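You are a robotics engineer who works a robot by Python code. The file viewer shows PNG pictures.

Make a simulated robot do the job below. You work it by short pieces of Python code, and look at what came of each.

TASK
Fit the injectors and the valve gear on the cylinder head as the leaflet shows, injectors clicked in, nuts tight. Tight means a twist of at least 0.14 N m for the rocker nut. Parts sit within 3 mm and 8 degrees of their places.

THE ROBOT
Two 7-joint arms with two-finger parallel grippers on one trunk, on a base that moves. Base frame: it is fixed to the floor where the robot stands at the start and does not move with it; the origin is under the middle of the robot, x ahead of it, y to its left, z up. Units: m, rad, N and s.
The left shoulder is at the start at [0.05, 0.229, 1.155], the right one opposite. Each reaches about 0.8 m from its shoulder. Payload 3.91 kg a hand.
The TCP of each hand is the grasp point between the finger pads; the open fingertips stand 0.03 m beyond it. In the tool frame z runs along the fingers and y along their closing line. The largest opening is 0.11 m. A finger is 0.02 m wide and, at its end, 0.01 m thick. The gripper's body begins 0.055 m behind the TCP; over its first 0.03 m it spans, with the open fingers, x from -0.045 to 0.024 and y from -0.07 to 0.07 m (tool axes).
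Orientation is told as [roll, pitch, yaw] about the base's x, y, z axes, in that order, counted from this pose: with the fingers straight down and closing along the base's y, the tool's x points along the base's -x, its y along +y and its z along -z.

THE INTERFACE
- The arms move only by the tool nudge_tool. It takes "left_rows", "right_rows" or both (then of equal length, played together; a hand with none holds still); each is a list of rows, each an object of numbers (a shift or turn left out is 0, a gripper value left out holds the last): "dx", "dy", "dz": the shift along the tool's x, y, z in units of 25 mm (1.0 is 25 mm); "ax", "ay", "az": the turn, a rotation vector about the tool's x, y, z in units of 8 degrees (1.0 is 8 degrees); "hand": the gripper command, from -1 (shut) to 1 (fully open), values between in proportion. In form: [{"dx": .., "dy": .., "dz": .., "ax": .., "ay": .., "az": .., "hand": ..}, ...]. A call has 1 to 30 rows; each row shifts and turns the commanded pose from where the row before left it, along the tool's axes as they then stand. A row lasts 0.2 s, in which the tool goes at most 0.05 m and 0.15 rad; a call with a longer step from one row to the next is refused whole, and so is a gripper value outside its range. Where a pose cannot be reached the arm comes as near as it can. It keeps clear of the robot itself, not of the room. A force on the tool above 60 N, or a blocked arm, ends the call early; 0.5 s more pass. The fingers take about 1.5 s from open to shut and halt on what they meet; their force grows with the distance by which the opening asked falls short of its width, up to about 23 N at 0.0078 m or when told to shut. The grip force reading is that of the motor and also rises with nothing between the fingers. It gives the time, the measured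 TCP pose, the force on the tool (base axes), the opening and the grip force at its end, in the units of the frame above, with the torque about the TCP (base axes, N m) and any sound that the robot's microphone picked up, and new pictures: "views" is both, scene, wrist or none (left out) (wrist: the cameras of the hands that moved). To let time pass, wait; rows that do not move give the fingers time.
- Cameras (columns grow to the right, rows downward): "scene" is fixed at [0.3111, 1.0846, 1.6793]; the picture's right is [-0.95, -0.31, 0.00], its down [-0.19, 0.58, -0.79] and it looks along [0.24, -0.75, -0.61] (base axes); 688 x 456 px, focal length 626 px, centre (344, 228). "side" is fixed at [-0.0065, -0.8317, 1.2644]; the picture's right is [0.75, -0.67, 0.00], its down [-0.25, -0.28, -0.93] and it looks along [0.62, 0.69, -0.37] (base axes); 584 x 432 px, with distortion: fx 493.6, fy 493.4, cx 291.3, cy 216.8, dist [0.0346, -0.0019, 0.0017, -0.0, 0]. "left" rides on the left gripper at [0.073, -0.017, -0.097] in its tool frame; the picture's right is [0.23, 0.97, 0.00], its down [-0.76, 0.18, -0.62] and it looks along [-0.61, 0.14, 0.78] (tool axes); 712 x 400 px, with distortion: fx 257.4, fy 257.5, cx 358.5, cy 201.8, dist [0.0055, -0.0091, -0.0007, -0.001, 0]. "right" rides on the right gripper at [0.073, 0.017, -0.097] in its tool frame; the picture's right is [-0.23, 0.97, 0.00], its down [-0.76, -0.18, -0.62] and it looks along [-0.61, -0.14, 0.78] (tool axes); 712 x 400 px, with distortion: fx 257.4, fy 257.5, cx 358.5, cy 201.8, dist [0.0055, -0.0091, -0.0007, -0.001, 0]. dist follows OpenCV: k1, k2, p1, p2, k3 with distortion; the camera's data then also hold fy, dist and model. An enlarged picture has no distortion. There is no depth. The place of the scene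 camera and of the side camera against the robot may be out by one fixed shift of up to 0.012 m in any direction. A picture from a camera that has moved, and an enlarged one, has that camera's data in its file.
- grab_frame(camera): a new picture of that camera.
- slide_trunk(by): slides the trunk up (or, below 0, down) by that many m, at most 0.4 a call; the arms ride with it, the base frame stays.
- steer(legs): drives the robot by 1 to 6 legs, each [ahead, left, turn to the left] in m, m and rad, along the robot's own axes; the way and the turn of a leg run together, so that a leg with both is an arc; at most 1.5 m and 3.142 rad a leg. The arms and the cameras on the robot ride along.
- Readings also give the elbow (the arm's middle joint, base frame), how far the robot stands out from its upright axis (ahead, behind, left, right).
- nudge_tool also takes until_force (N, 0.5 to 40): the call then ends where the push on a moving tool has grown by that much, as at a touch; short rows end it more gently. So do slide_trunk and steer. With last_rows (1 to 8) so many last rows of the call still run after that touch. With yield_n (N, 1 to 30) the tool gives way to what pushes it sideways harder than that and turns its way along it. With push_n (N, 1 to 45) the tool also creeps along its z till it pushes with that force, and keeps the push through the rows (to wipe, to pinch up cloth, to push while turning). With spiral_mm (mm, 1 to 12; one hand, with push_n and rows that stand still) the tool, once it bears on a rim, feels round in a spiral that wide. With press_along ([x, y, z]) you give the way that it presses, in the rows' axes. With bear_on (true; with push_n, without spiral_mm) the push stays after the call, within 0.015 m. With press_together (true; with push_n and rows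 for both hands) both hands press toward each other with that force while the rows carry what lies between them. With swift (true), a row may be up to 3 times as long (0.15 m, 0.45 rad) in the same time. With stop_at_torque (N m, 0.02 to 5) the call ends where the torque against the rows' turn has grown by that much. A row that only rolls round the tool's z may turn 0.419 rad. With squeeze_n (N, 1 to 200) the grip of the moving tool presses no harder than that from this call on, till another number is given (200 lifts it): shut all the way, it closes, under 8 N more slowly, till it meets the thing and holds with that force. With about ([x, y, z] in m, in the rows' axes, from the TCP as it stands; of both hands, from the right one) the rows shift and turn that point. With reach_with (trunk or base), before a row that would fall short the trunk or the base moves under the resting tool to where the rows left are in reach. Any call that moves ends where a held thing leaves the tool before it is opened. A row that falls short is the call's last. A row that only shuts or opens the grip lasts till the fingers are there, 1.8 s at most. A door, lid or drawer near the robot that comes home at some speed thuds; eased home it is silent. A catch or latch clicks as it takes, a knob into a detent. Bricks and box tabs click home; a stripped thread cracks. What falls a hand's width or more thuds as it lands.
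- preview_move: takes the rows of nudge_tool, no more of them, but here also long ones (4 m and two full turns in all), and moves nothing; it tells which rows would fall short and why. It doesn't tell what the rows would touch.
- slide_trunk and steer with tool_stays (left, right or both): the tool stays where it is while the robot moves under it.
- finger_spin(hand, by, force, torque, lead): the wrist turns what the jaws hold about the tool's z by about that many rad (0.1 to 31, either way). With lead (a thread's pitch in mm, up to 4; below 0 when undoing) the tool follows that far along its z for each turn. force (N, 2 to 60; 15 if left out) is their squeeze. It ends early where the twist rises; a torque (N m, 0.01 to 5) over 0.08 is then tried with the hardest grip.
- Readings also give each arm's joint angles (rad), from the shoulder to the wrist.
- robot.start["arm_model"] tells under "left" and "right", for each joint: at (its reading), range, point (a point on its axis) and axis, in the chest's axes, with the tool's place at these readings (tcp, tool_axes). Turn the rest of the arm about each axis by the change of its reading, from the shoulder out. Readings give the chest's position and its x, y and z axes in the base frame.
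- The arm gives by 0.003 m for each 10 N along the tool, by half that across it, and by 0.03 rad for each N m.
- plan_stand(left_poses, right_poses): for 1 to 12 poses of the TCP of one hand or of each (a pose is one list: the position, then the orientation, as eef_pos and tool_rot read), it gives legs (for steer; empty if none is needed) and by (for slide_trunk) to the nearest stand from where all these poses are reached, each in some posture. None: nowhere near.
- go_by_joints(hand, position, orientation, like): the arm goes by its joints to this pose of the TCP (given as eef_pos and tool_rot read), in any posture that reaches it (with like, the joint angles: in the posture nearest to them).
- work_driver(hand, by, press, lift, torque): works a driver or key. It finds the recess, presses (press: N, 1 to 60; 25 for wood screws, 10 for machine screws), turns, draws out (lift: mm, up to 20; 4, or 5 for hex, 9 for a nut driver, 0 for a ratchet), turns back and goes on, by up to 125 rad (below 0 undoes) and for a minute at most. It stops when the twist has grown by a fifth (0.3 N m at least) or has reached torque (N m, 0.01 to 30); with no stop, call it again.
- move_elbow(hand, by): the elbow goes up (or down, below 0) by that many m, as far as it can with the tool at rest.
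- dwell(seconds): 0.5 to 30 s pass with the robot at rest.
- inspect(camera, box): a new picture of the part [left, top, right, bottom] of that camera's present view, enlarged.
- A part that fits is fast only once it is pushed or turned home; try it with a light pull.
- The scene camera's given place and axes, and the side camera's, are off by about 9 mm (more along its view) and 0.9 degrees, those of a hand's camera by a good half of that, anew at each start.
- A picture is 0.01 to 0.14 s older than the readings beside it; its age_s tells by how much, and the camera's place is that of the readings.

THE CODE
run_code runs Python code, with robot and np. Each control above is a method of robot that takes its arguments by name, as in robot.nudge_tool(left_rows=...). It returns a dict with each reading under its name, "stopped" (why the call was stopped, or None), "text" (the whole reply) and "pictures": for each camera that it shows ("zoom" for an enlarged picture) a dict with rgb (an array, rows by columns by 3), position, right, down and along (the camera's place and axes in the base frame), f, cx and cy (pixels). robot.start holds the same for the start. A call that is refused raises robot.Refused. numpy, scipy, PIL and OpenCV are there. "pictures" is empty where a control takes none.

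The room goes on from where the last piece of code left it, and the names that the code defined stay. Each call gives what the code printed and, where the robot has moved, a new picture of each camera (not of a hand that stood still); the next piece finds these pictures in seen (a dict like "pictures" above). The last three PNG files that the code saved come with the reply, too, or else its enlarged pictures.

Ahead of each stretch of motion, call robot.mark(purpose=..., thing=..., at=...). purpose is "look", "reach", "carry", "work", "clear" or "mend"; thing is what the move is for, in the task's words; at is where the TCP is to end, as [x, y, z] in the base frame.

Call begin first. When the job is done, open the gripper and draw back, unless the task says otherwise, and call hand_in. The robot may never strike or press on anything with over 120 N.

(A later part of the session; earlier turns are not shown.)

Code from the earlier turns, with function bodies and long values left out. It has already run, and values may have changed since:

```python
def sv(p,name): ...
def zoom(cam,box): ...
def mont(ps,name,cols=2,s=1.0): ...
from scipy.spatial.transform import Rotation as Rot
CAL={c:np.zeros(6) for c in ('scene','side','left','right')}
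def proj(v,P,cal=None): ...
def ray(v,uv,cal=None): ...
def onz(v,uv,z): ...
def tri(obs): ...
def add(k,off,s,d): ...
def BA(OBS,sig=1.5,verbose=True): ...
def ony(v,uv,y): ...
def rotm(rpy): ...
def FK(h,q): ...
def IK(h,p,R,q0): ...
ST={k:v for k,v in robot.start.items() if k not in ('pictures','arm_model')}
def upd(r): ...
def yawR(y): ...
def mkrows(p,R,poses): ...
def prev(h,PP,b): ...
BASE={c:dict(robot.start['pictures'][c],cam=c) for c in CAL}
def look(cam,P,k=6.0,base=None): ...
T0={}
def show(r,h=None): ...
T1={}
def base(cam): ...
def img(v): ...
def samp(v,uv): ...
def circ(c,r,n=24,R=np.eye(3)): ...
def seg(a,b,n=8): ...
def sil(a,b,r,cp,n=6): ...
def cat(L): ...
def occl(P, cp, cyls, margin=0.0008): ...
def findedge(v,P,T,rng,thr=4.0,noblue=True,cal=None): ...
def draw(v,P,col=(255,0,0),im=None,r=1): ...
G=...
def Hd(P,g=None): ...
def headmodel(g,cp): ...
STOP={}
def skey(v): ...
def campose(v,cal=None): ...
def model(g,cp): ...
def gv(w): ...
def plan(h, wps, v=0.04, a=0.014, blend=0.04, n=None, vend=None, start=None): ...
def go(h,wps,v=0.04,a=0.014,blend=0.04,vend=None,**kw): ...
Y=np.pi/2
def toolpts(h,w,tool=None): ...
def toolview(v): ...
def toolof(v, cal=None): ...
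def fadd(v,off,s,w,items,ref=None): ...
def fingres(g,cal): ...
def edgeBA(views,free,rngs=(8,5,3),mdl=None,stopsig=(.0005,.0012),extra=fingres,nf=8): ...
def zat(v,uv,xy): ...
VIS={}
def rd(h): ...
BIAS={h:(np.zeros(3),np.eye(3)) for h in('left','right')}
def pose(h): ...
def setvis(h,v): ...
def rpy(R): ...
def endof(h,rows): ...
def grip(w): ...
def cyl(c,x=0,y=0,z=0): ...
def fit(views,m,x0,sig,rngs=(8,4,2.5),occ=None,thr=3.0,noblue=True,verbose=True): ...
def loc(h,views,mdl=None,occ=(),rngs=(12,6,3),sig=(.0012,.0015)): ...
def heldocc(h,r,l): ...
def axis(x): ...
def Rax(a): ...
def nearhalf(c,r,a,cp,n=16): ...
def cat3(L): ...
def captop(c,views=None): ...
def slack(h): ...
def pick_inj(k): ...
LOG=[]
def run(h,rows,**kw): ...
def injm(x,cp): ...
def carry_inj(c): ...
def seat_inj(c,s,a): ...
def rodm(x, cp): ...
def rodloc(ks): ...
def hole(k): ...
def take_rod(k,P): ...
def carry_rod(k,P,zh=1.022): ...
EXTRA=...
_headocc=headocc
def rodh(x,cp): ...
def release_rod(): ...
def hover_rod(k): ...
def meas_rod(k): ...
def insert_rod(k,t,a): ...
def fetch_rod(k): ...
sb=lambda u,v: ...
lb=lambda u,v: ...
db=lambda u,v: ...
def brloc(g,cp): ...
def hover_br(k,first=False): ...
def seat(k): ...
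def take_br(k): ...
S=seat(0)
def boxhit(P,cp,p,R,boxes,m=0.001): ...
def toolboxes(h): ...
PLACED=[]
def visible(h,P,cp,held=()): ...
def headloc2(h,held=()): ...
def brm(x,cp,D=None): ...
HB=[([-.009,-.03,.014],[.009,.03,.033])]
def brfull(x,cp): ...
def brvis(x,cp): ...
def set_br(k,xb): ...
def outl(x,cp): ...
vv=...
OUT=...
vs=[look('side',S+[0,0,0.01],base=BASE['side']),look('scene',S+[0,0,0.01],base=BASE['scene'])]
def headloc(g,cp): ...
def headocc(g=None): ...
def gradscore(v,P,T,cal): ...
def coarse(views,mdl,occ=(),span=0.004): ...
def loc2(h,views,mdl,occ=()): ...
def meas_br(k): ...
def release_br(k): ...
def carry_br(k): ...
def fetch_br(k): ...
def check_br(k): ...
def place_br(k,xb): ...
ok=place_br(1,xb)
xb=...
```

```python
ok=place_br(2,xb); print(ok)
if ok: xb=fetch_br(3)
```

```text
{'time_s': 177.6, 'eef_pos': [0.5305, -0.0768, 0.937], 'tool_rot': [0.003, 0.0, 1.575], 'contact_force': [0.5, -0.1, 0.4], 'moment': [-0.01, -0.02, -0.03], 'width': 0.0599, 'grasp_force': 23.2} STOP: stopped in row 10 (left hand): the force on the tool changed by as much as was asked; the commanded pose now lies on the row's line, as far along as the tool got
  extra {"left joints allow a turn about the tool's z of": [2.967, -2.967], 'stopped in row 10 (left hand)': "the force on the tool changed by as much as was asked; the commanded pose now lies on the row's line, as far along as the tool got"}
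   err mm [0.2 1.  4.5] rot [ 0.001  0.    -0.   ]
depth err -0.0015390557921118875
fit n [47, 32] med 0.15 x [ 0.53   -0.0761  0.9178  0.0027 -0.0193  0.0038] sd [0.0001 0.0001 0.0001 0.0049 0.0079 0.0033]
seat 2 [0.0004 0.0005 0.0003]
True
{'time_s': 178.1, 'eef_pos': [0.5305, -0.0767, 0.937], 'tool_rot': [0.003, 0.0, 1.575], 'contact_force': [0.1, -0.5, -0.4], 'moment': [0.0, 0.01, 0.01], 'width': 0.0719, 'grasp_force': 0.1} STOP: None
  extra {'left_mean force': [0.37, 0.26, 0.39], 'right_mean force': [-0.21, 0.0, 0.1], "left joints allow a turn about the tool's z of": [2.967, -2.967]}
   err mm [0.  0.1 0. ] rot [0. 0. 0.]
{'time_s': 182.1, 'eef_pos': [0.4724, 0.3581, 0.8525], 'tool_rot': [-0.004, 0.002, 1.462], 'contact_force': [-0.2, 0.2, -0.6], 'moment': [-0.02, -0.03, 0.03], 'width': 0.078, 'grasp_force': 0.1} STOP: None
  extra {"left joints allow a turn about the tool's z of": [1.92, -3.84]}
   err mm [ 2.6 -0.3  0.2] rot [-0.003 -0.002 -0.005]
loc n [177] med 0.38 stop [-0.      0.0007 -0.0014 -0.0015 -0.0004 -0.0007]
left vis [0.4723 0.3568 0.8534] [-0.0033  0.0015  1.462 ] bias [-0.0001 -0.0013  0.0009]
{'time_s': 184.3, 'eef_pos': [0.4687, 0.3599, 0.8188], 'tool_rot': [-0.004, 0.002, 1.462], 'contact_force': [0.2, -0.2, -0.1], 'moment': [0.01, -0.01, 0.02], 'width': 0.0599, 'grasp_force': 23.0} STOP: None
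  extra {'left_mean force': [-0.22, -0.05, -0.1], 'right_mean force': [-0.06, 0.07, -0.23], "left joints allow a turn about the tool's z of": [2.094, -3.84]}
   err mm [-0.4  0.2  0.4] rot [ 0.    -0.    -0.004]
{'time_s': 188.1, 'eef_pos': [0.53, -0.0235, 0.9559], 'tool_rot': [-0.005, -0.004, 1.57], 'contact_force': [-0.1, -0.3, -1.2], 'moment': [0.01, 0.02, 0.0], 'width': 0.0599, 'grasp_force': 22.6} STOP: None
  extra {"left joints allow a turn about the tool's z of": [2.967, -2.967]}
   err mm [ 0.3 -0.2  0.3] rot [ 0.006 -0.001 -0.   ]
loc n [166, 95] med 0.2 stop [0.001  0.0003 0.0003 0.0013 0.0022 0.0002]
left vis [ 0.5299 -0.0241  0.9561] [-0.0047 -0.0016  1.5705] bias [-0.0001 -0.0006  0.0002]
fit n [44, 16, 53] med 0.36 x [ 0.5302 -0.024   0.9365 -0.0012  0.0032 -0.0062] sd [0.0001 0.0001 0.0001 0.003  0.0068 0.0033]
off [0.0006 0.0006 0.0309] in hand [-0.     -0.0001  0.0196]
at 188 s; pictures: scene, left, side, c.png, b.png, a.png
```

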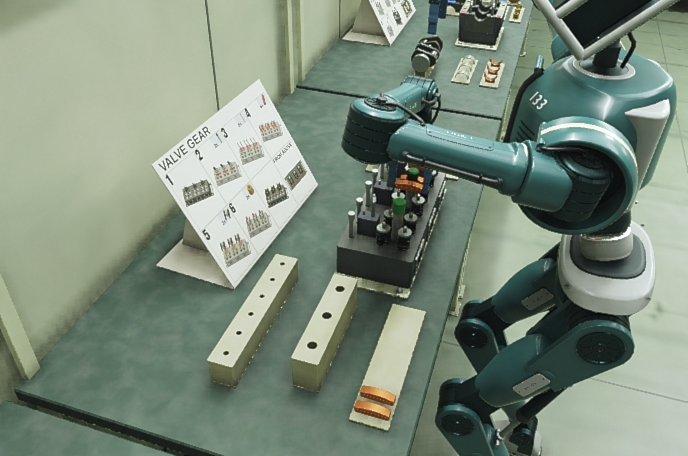

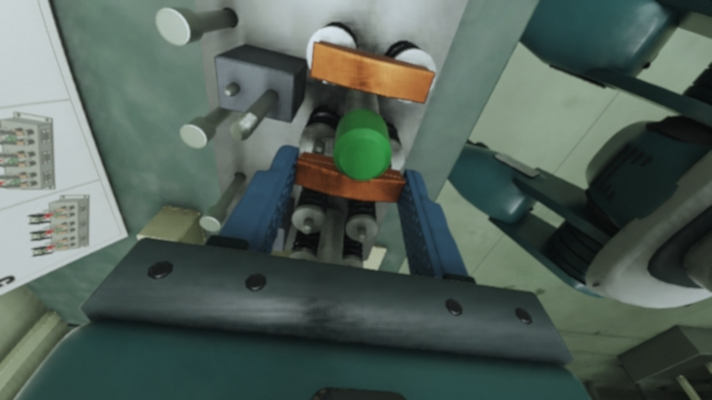

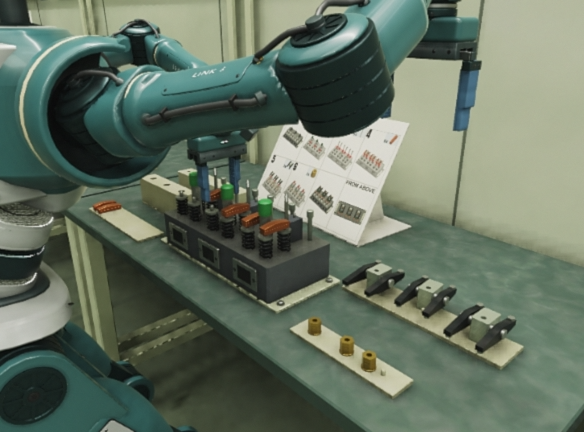

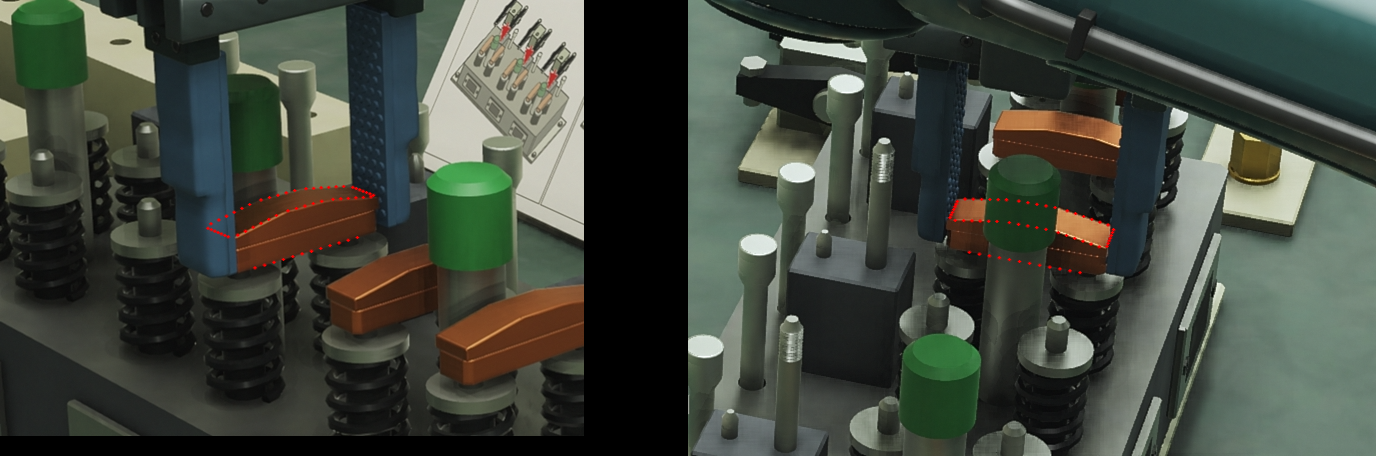

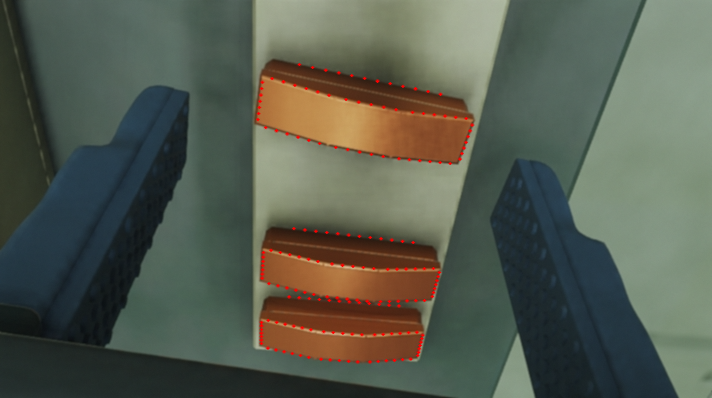

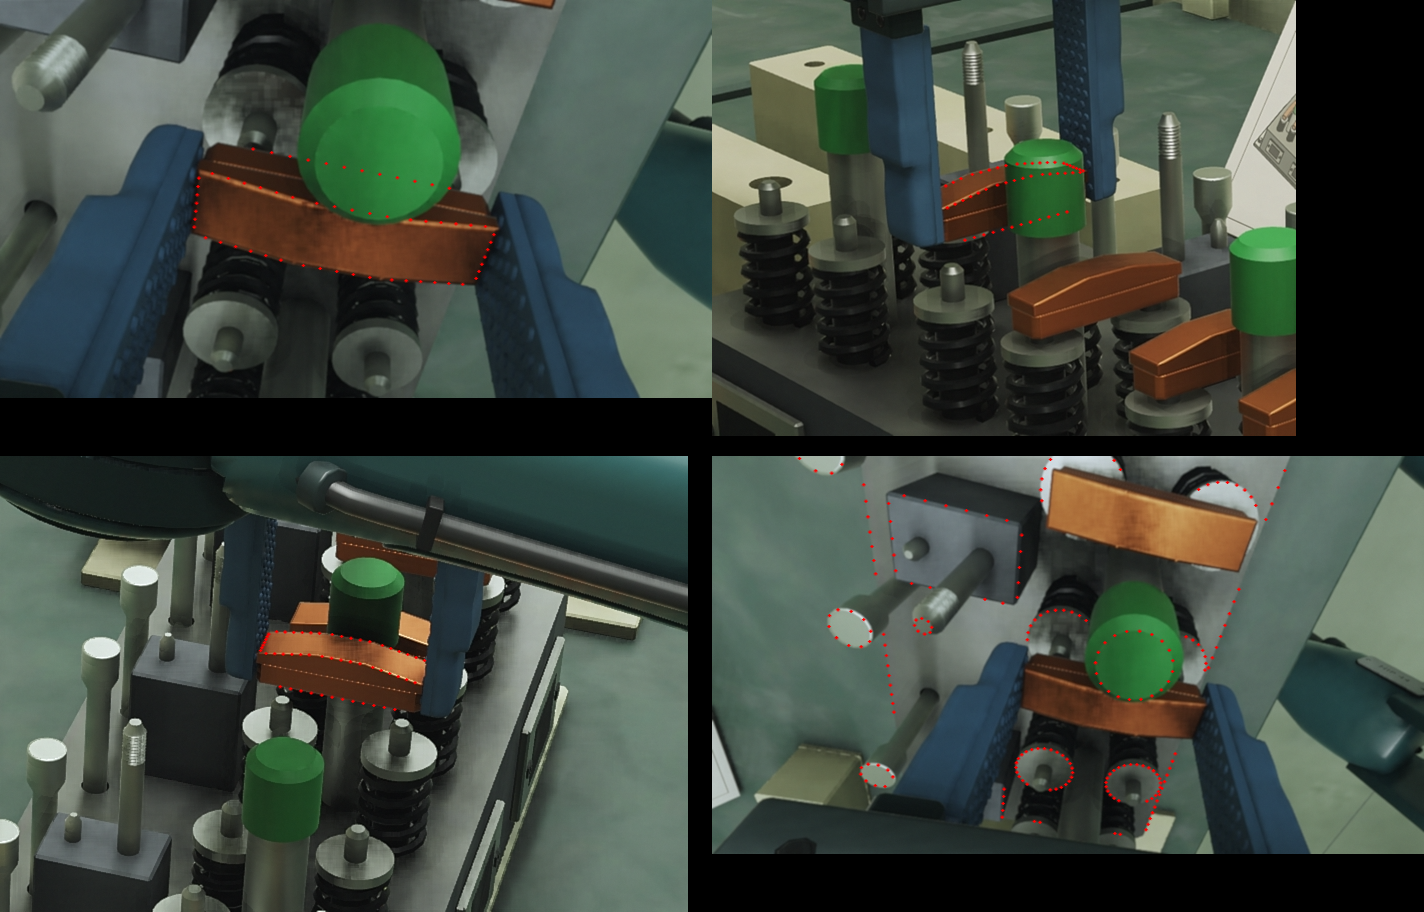

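```python
ok=place_br(3,xb); print(ok)
if ok: xb=fetch_br(4)
```

```text
{'time_s': 190.4, 'eef_pos': [0.5289, -0.0235, 0.9376], 'tool_rot': [-0.005, -0.004, 1.57], 'contact_force': [0.1, -0.4, 0.4], 'moment': [-0.01, 0.01, -0.02], 'width': 0.0599, 'grasp_force': 22.9} STOP: stopped in row 9 (left hand): the force on the tool changed by as much as was asked; the commanded pose now lies on the row's line, as far along as the tool got
  extra {"left joints allow a turn about the tool's z of": [2.967, -3.665], 'stopped in row 9 (left hand)': "the force on the tool changed by as much as was asked; the commanded pose now lies on the row's line, as far along as the tool got"}
   err mm [-0.5  0.6  5.9] rot [-0. -0.  0.]
depth err -0.00011220866716510347
fit n [18, 49] med 0.29 x [ 0.529  -0.0247  0.9174  0.0044 -0.0046 -0.0078] sd [0.0002 0.0002 0.0001 0.0075 0.0085 0.0067]
seat 3 [-0.0006 -0.0001 -0.0001]
True
{'time_s': 190.9, 'eef_pos': [0.5273, -0.0236, 0.937], 'tool_rot': [-0.005, -0.004, 1.57], 'contact_force': [0.3, 0.5, -0.3], 'moment': [0.0, 0.0, 0.02], 'width': 0.0717, 'grasp_force': 0.1} STOP: None
  extra {'left_mean force': [0.25, -0.03, 0.19], 'right_mean force': [-0.14, -0.24, -0.29], "left joints allow a turn about the tool's z of": [2.967, -3.665]}
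   err mm [-1.6 -0.1 -0.6] rot [0. 0. 0.]
{'time_s': 194.8, 'eef_pos': [0.4665, 0.4168, 0.8524], 'tool_rot': [0.0, 0.001, 1.539], 'contact_force': [0.6, -0.2, -0.4], 'moment': [-0.04, 0.01, -0.01], 'width': 0.0778, 'grasp_force': 0.1} STOP: None
  extra {"left joints allow a turn about the tool's z of": [1.745, -4.014]}
   err mm [-1.3 -0.1  0.6] rot [-0.003  0.     0.001]
loc n [116] med 0.41 stop [ 0.0006 -0.0004 -0.0002  0.      0.0002 -0.0011]
left vis [0.4665 0.416  0.8515] [-0.0018  0.0032  1.5396] bias [ 0.     -0.0008 -0.0009]
{'time_s': 197.0, 'eef_pos': [0.4684, 0.4166, 0.8182], 'tool_rot': [0.002, 0.001, 1.539], 'contact_force': [-0.3, 0.5, 0.1], 'moment': [-0.02, -0.01, -0.03], 'width': 0.0597, 'grasp_force': 23.7} STOP: None
  extra {'left_mean force': [-0.08, -0.01, -0.03], 'right_mean force': [-0.14, 0.07, 0.01], "left joints allow a turn about the tool's z of": [1.92, -4.014]}
   err mm [ 0.7 -0.5 -2. ] rot [0.    0.002 0.001]
{'time_s': 200.9, 'eef_pos': [0.5319, 0.0419, 0.9543], 'tool_rot': [0.0, 0.0, 1.569], 'contact_force': [-0.4, 0.0, -1.6], 'moment': [-0.03, -0.02, -0.01], 'width': 0.0597, 'grasp_force': 22.8} STOP: None
  extra {"left joints allow a turn about the tool's z of": [2.967, -2.967]}
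   err mm [ 2.3 -2.1 -3.1] rot [ 0.001  0.    -0.001]
loc n [108, 75] med 0.22 stop [-0.002   0.0009 -0.0008 -0.0001  0.0006 -0.0007]
left vis [0.5304 0.0409 0.9554] [0.001  0.0014 1.5692] bias [-0.0015 -0.001   0.0011]
fit n [59, 50, 32] med 0.4 x [ 0.5305  0.0418  0.9366 -0.003   0.0128 -0.0039] sd [0.0001 0.0001 0.0001 0.0028 0.0053 0.0032]
off [ 0.0009 -0.0014  0.031 ] in hand [-0.0009 -0.0001  0.0188]
at 201 s; pictures: scene, left, side, c.png, b.png, a.png
```

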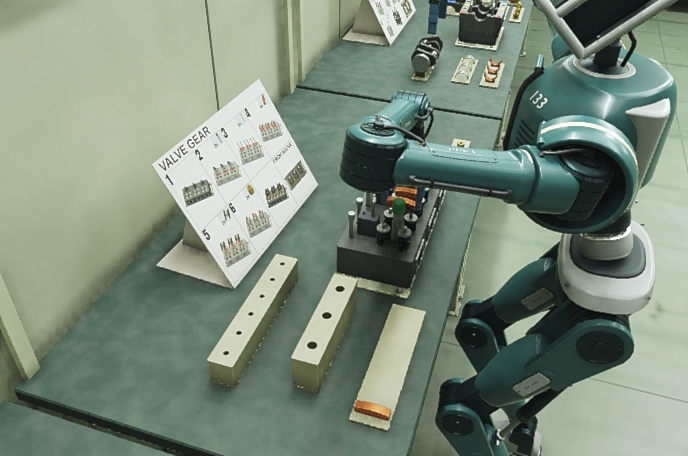

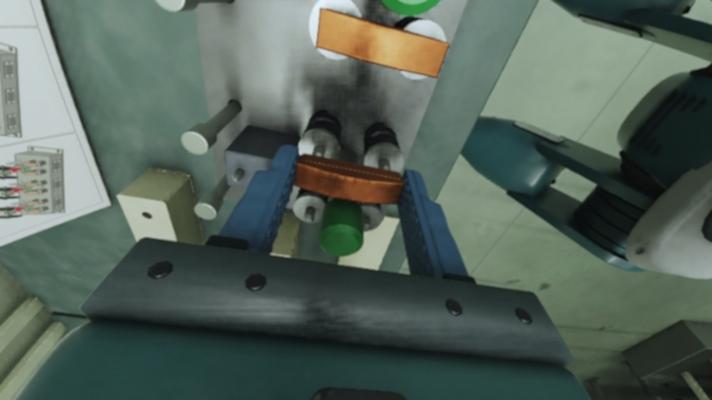

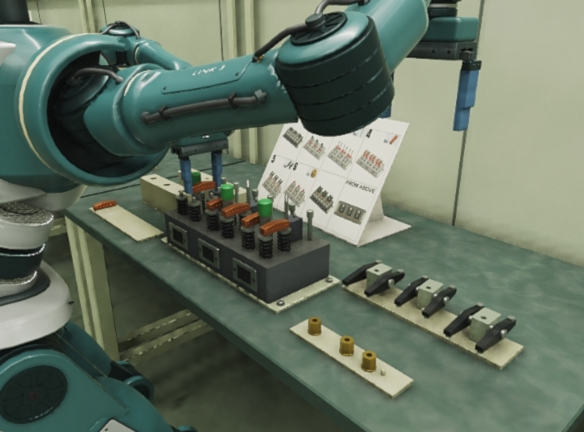

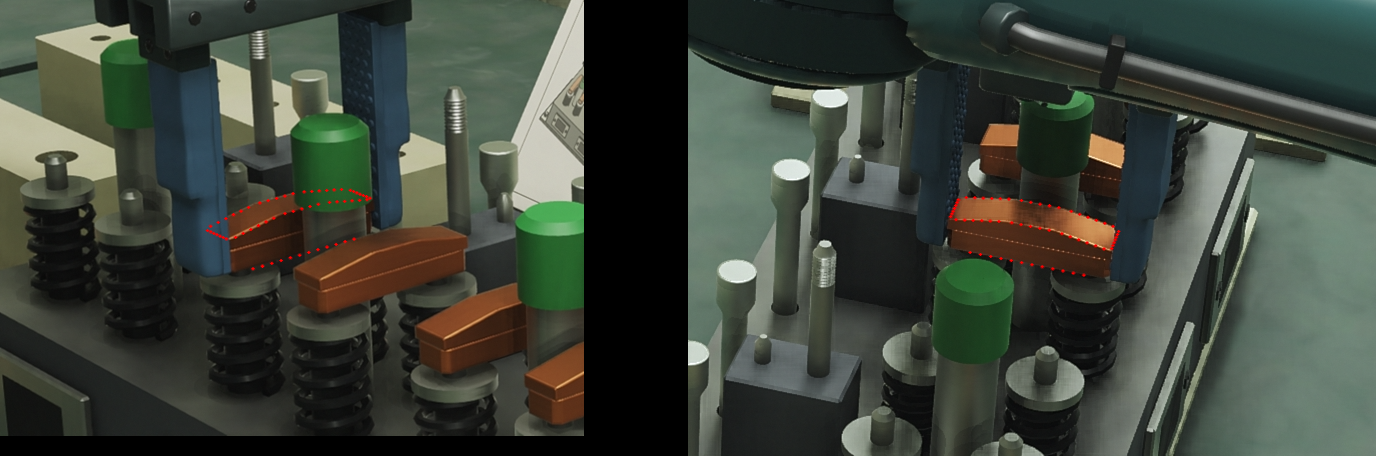

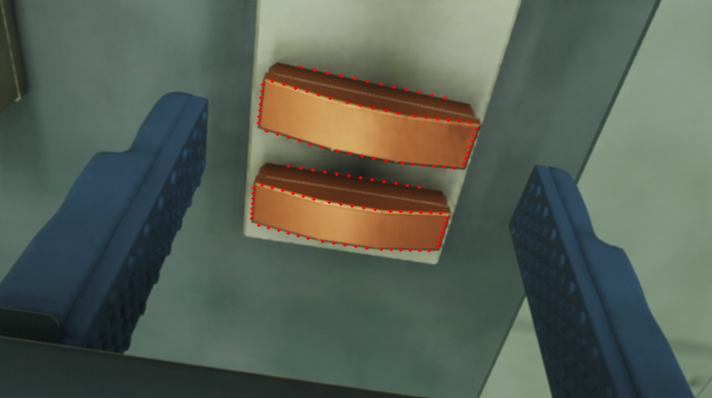

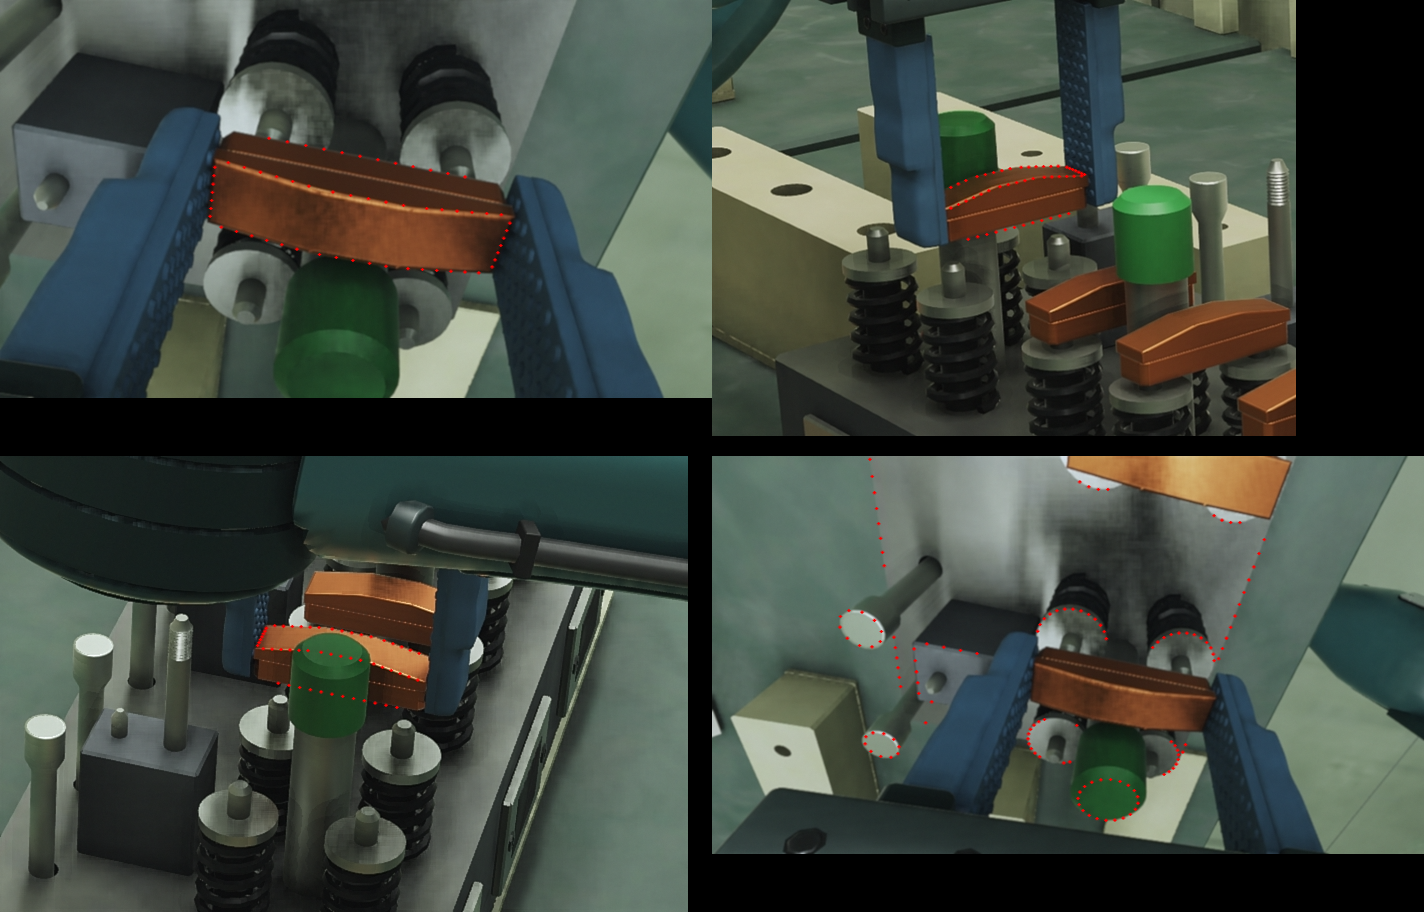

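```python
ok=place_br(4,xb); print(ok)
if ok: xb=fetch_br(5)
```

```text
{'time_s': 202.7, 'eef_pos': [0.5297, 0.0449, 0.9429], 'tool_rot': [0.003, -0.001, 1.57], 'contact_force': [0.3, -0.6, -0.5], 'moment': [-0.07, 0.02, 0.01], 'width': 0.0597, 'grasp_force': 22.8} STOP: stopped in row 7 (left hand): the force on the tool changed by as much as was asked; the commanded pose now lies on the row's line, as far along as the tool got
  extra {"left joints allow a turn about the tool's z of": [2.967, -2.967], 'stopped in row 7 (left hand)': "the force on the tool changed by as much as was asked; the commanded pose now lies on the row's line, as far along as the tool got"}
   err mm [-1.3  1.6 12.9] rot [0.001 0.003 0.001]
depth err 0.0068875657911837695
fit n [29, 16] med 0.73 x [ 0.5289  0.0442  0.9177 -0.0014  0.0275 -0.0102] sd [0.0002 0.0002 0.0001 0.0077 0.0128 0.0066]
seat 4 [-0.0007  0.001   0.0001]
False
at 203 s; pictures: scene, left, side, c.png
```

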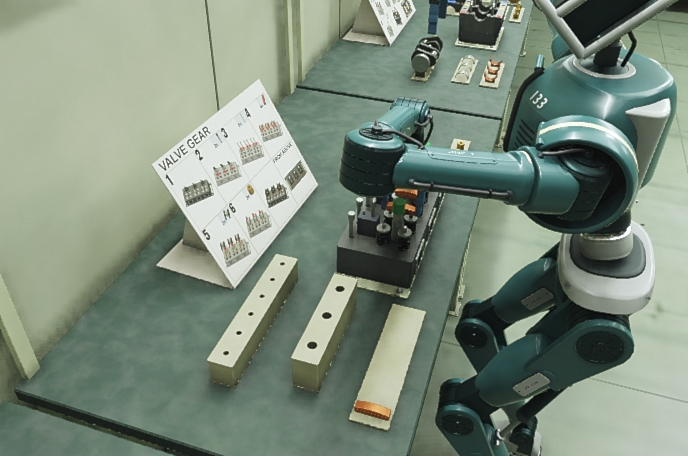

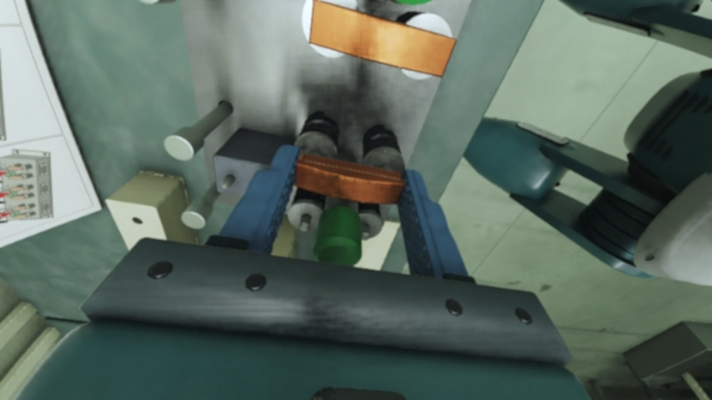

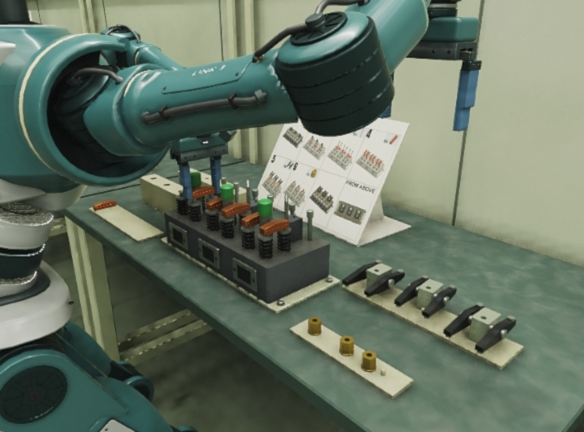

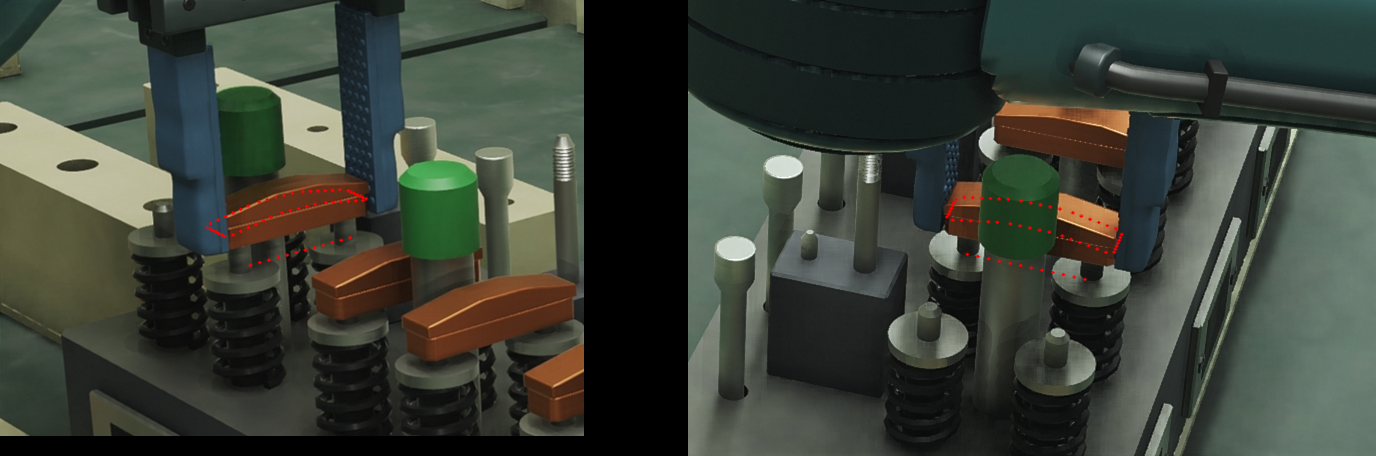

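```python
xb=meas_br(4)
```

```text
loc n [96, 61] med 0.26 stop [ 0.0001  0.0017  0.0005 -0.0006  0.0009 -0.0003]
left vis [0.5287 0.0436 0.9434] [0.0008 0.0021 1.5695] bias [-0.001  -0.0013  0.0005]
fit n [60, 50, 28] med 0.41 x [ 0.5288  0.0444  0.9244 -0.0024 -0.0054 -0.0017] sd [0.0001 0.0001 0.0001 0.0029 0.005  0.0033]
off [-0.0008  0.0013  0.0188] in hand [-0.0009 -0.0001  0.019 ]
at 203 s; pictures: a.png
```

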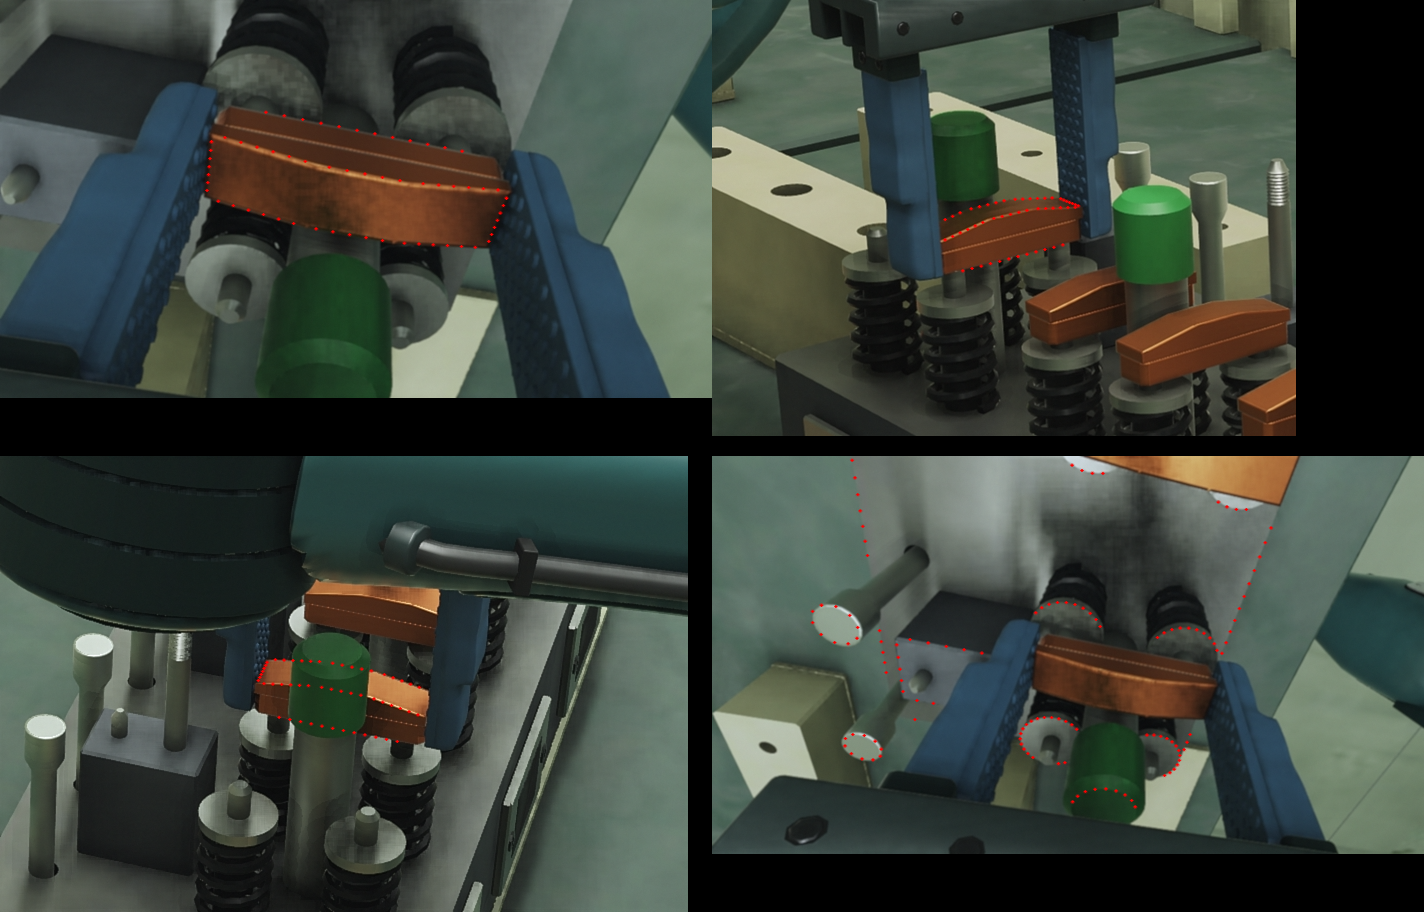

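```python
S=seat(4); p,R=pose('left'); off=p-xb[:3]; tx=S[:2]+off[:2]; zt=S[2]+0.0121+off[2]
robot.mark(purpose='carry',thing='valve bridge',at=[tx[0],tx[1],zt])
rows=mkrows(p,R,[(np.array([*tx,z]),R,None) for z in (p[2]-0.0003,p[2]-0.002,p[2]-0.0045,p[2]-0.007,p[2]-0.009,p[2]-0.011)])
r=run('left',rows,until_force=5,views='none'); dz=pose('left')[0][2]-zt; print(dz); x=check_br(4)
```

```text
{'time_s': 204.6, 'eef_pos': [0.5293, 0.043, 0.9368], 'tool_rot': [0.001, -0.001, 1.57], 'contact_force': [-1.7, 0.1, 0.2], 'moment': [-0.04, 0.0, 0.03], 'width': 0.0597, 'grasp_force': 23.4} STOP: stopped in row 6 (left hand): the force on the tool changed by as much as was asked; the commanded pose now lies on the row's line, as far along as the tool got
  extra {"left joints allow a turn about the tool's z of": [2.967, -2.967], 'stopped in row 6 (left hand)': "the force on the tool changed by as much as was asked; the commanded pose now lies on the row's line, as far along as the tool got"}
   err mm [-1.2 -0.6  4.9] rot [-0.    -0.002  0.   ]
0.0006445830983430323
fit n [49, 30] med 0.18 x [ 0.5302  0.0438  0.9177 -0.0034 -0.0186  0.0019] sd [0.0002 0.0001 0.0001 0.005  0.008  0.0032]
seat 4 [0.0006 0.0007 0.0001]
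at 205 s; pictures: scene, left, side, c.png
```

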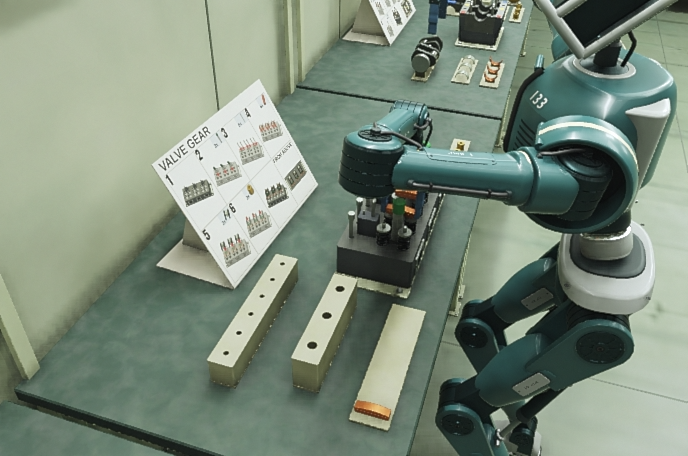

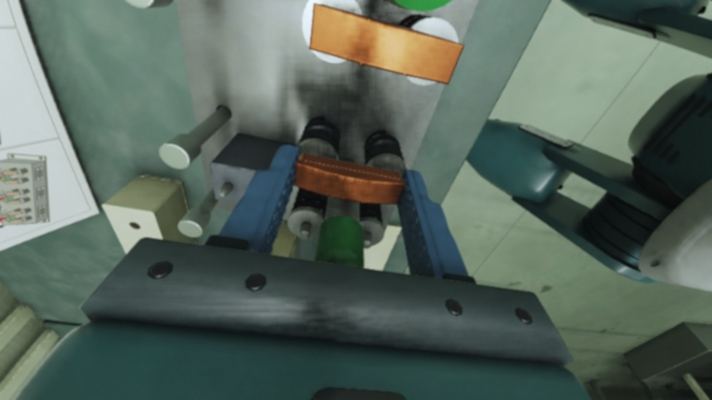

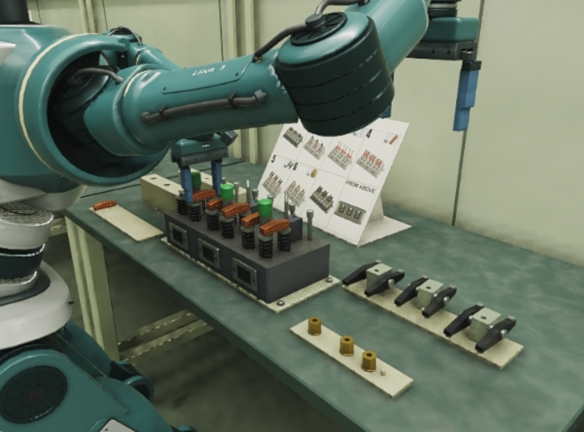

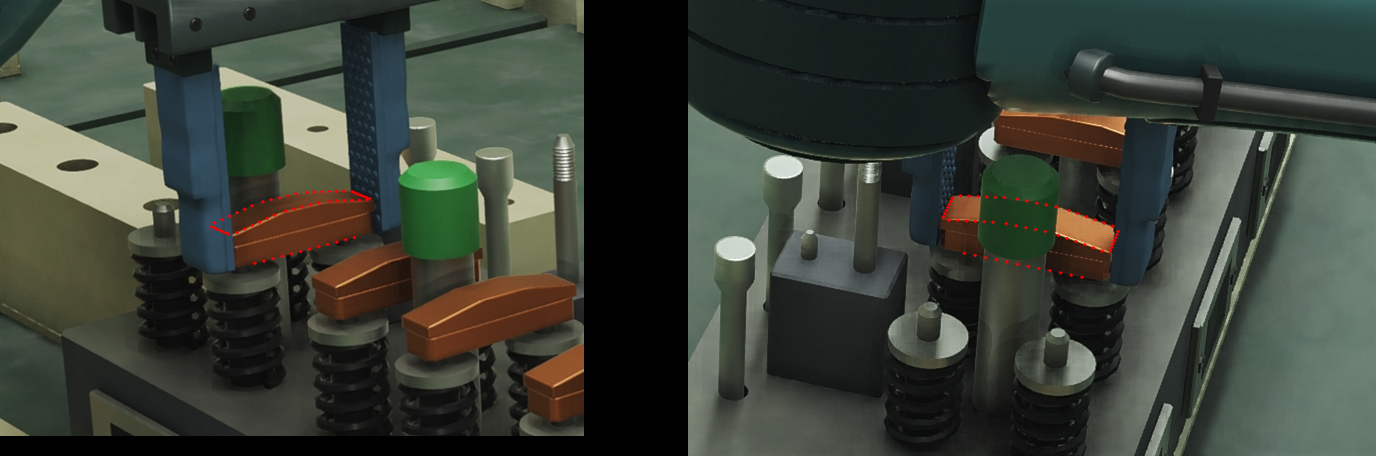

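```python
xb=fetch_br(5); print('cmd vs vis',(pose('left')[0]-LOG[-1][2][0])*1000)
```

```text
{'time_s': 205.2, 'eef_pos': [0.5309, 0.0446, 0.9355], 'tool_rot': [0.001, -0.001, 1.57], 'contact_force': [-0.3, 0.7, -0.3], 'moment': [-0.02, 0.01, 0.02], 'width': 0.0716, 'grasp_force': 0.1} STOP: None
  extra {'left_mean force': [-0.52, -0.22, 0.42], 'right_mean force': [-0.21, 0.1, 0.03], "left joints allow a turn about the tool's z of": [2.967, -2.967]}
   err mm [ 1.6  1.6 -1.3] rot [0. 0. 0.]
{'time_s': 208.9, 'eef_pos': [0.4691, 0.4521, 0.8534], 'tool_rot': [0.001, -0.001, 1.57], 'contact_force': [0.1, 0.3, 0.1], 'moment': [-0.01, -0.01, -0.04], 'width': 0.0778, 'grasp_force': 0.1} STOP: None
  extra {"left joints allow a turn about the tool's z of": [1.745, -4.189]}
   err mm [0.1 2.3 1.9] rot [-0.002 -0.001 -0.003]
loc n [60] med 0.14 stop [ 0.0003  0.0003  0.0003 -0.0001  0.0002 -0.0005]
left vis [0.4683 0.4506 0.8524] [-0.0001  0.0025  1.5678] bias [-0.0008 -0.0015 -0.001 ]
{'time_s': 210.9, 'eef_pos': [0.4676, 0.4497, 0.8193], 'tool_rot': [-0.001, 0.001, 1.579], 'contact_force': [0.7, 1.0, 1.2], 'moment': [0.05, 0.04, -0.01], 'width': 0.0596, 'grasp_force': 23.4} STOP: None
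  extra {'left_mean force': [-0.09, 0.24, -0.08], 'right_mean force': [0.18, -0.19, -0.17], "left joints allow a turn about the tool's z of": [1.745, -4.189]}
   err mm [-1.1 -0.3 -1. ] rot [-0.002 -0.002  0.004]
{'time_s': 214.2, 'eef_pos': [0.5326, 0.0951, 0.9539], 'tool_rot': [0.001, 0.001, 1.579], 'contact_force': [0.7, 0.9, -0.1], 'moment': [-0.05, 0.01, -0.01], 'width': 0.0596, 'grasp_force': 22.9} STOP: None
  extra {"left joints allow a turn about the tool's z of": [2.793, -3.316]}
   err mm [ 2.2 -1.6 -3.6] rot [-0.002  0.     0.006]
loc n [84, 35] med 0.22 stop [-0.0005  0.0009 -0.0015 -0.0007  0.0007 -0.0001]
left vis [0.5331 0.095  0.9543] [0.0024 0.0012 1.5796] bias [ 0.0005 -0.0001  0.0004]
fit n [36, 22, 18] med 0.42 x [ 0.5335  0.0948  0.9358  0.0092 -0.0057  0.0041] sd [0.0001 0.0001 0.0001 0.0035 0.0091 0.0042]
off [ 0.0039 -0.0004  0.0302] in hand [ 0.0002 -0.0005  0.0185]
cmd vs vis [ 3.4301 -0.1463 -2.1935]
at 214 s; pictures: scene, left, side, b.png, a.png
```

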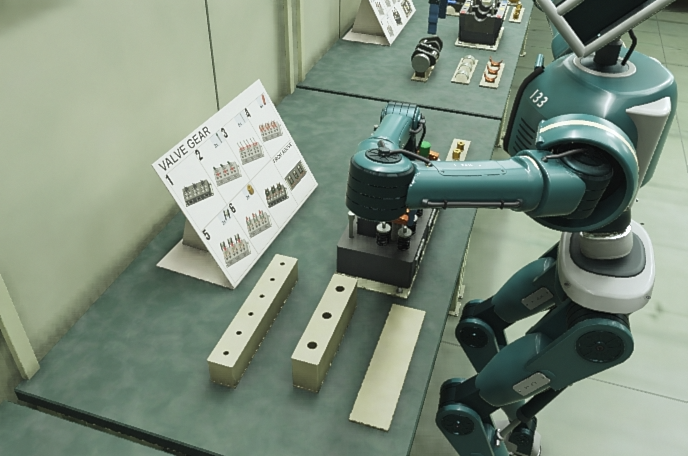

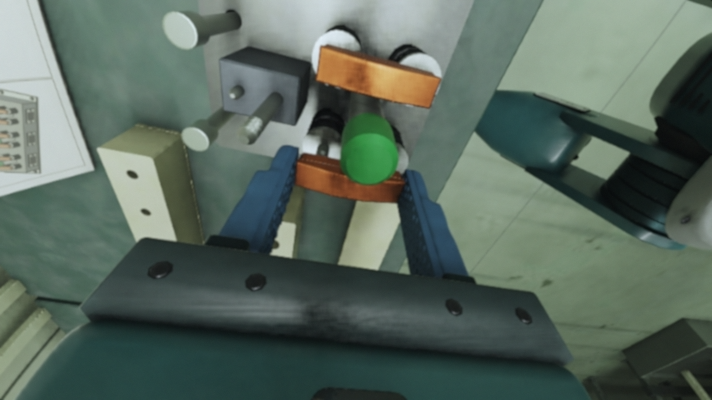

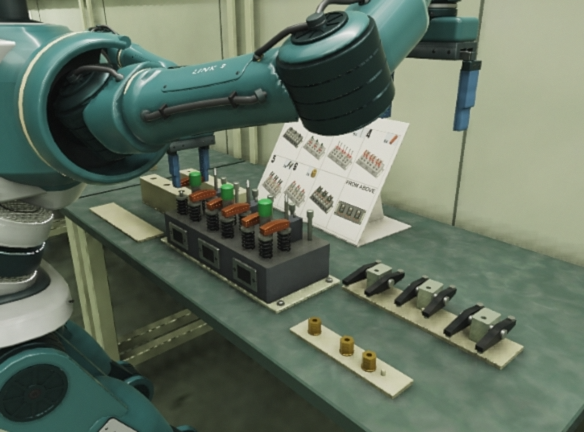

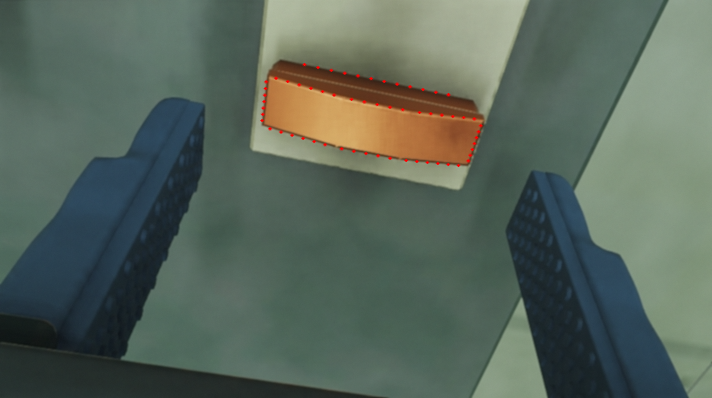

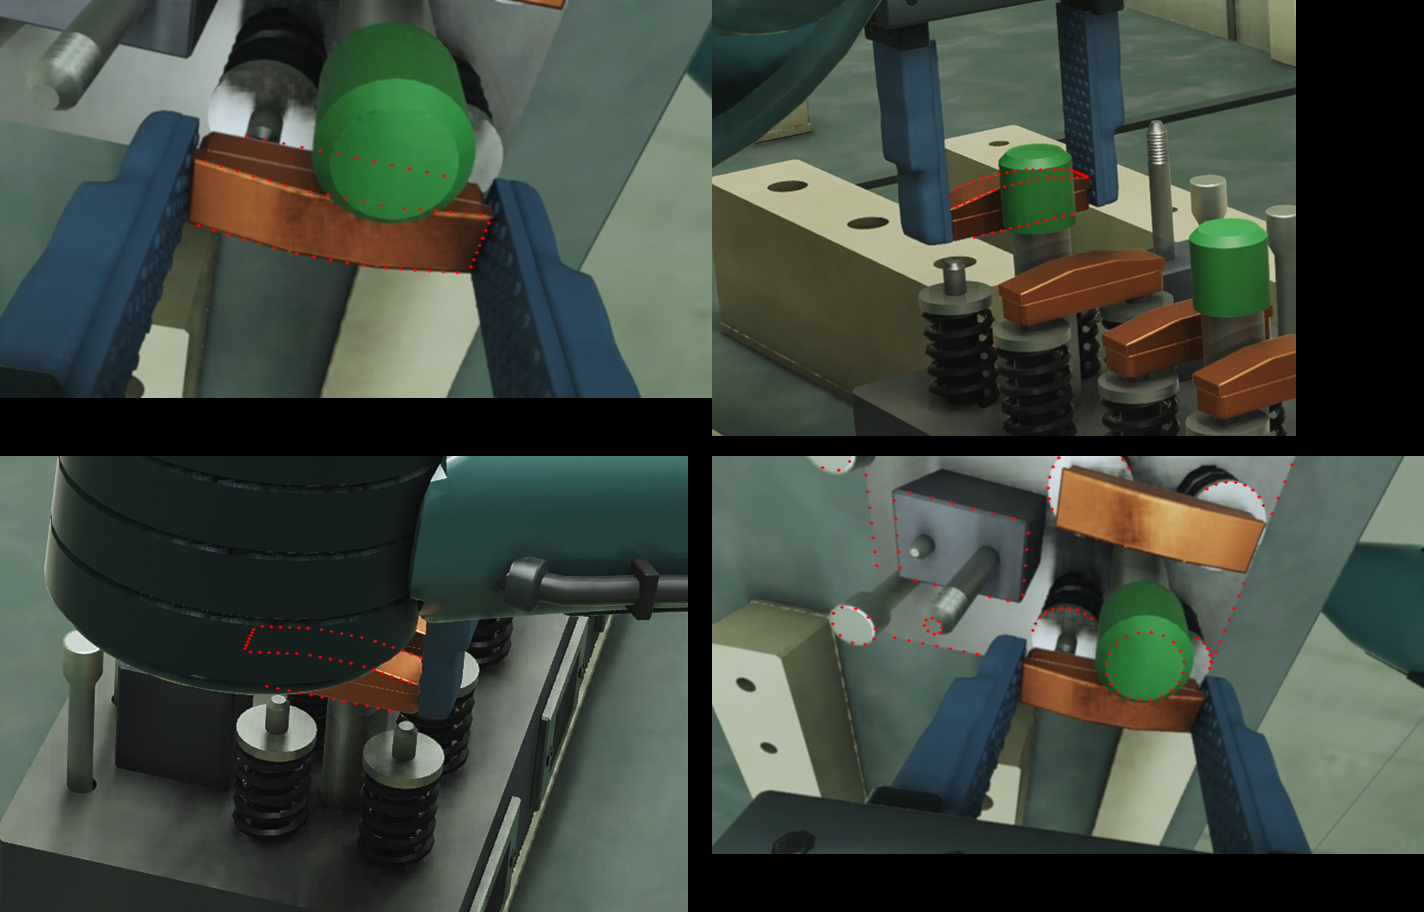

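```python
S=seat(5); p,R=pose('left'); Rt=Rot.from_euler('z',-0.006).as_matrix()@R
robot.mark(purpose='carry',thing='valve bridge',at=[S[0],S[1],0.9365])
r=go('left',[([p[0]-0.0027,p[1]+0.0002,0.9478],Rt,None)],v=0.003,a=0.003,views='none')
xb=meas_br(5)
```

```text
{'time_s': 215.3, 'eef_pos': [0.5298, 0.0965, 0.947], 'tool_rot': [0.0, 0.0, 1.569], 'contact_force': [-0.4, -0.6, -1.5], 'moment': [0.0, 0.03, -0.02], 'width': 0.0596, 'grasp_force': 22.2} STOP: None
  extra {"left joints allow a turn about the tool's z of": [2.793, -2.967]}
   err mm [-0.1  1.2 -0.4] rot [ 0.001 -0.001 -0.004]
loc n [74, 32] med 0.25 stop [ 0.0008  0.0006 -0.0002 -0.0001  0.0012  0.0006]
left vis [0.5302 0.0951 0.9482] [0.0001 0.0006 1.5703] bias [ 0.0004 -0.0014  0.0012]
fit n [40, 21, 20] med 0.35 x [ 0.5303  0.0953  0.9286 -0.0048 -0.0119 -0.0025] sd [0.0001 0.0001 0.0001 0.0046 0.0102 0.0047]
off [0.0007 0.0002 0.0231] in hand [-0.0002 -0.0001  0.0195]
at 215 s; pictures: scene, left, side, a.png
```

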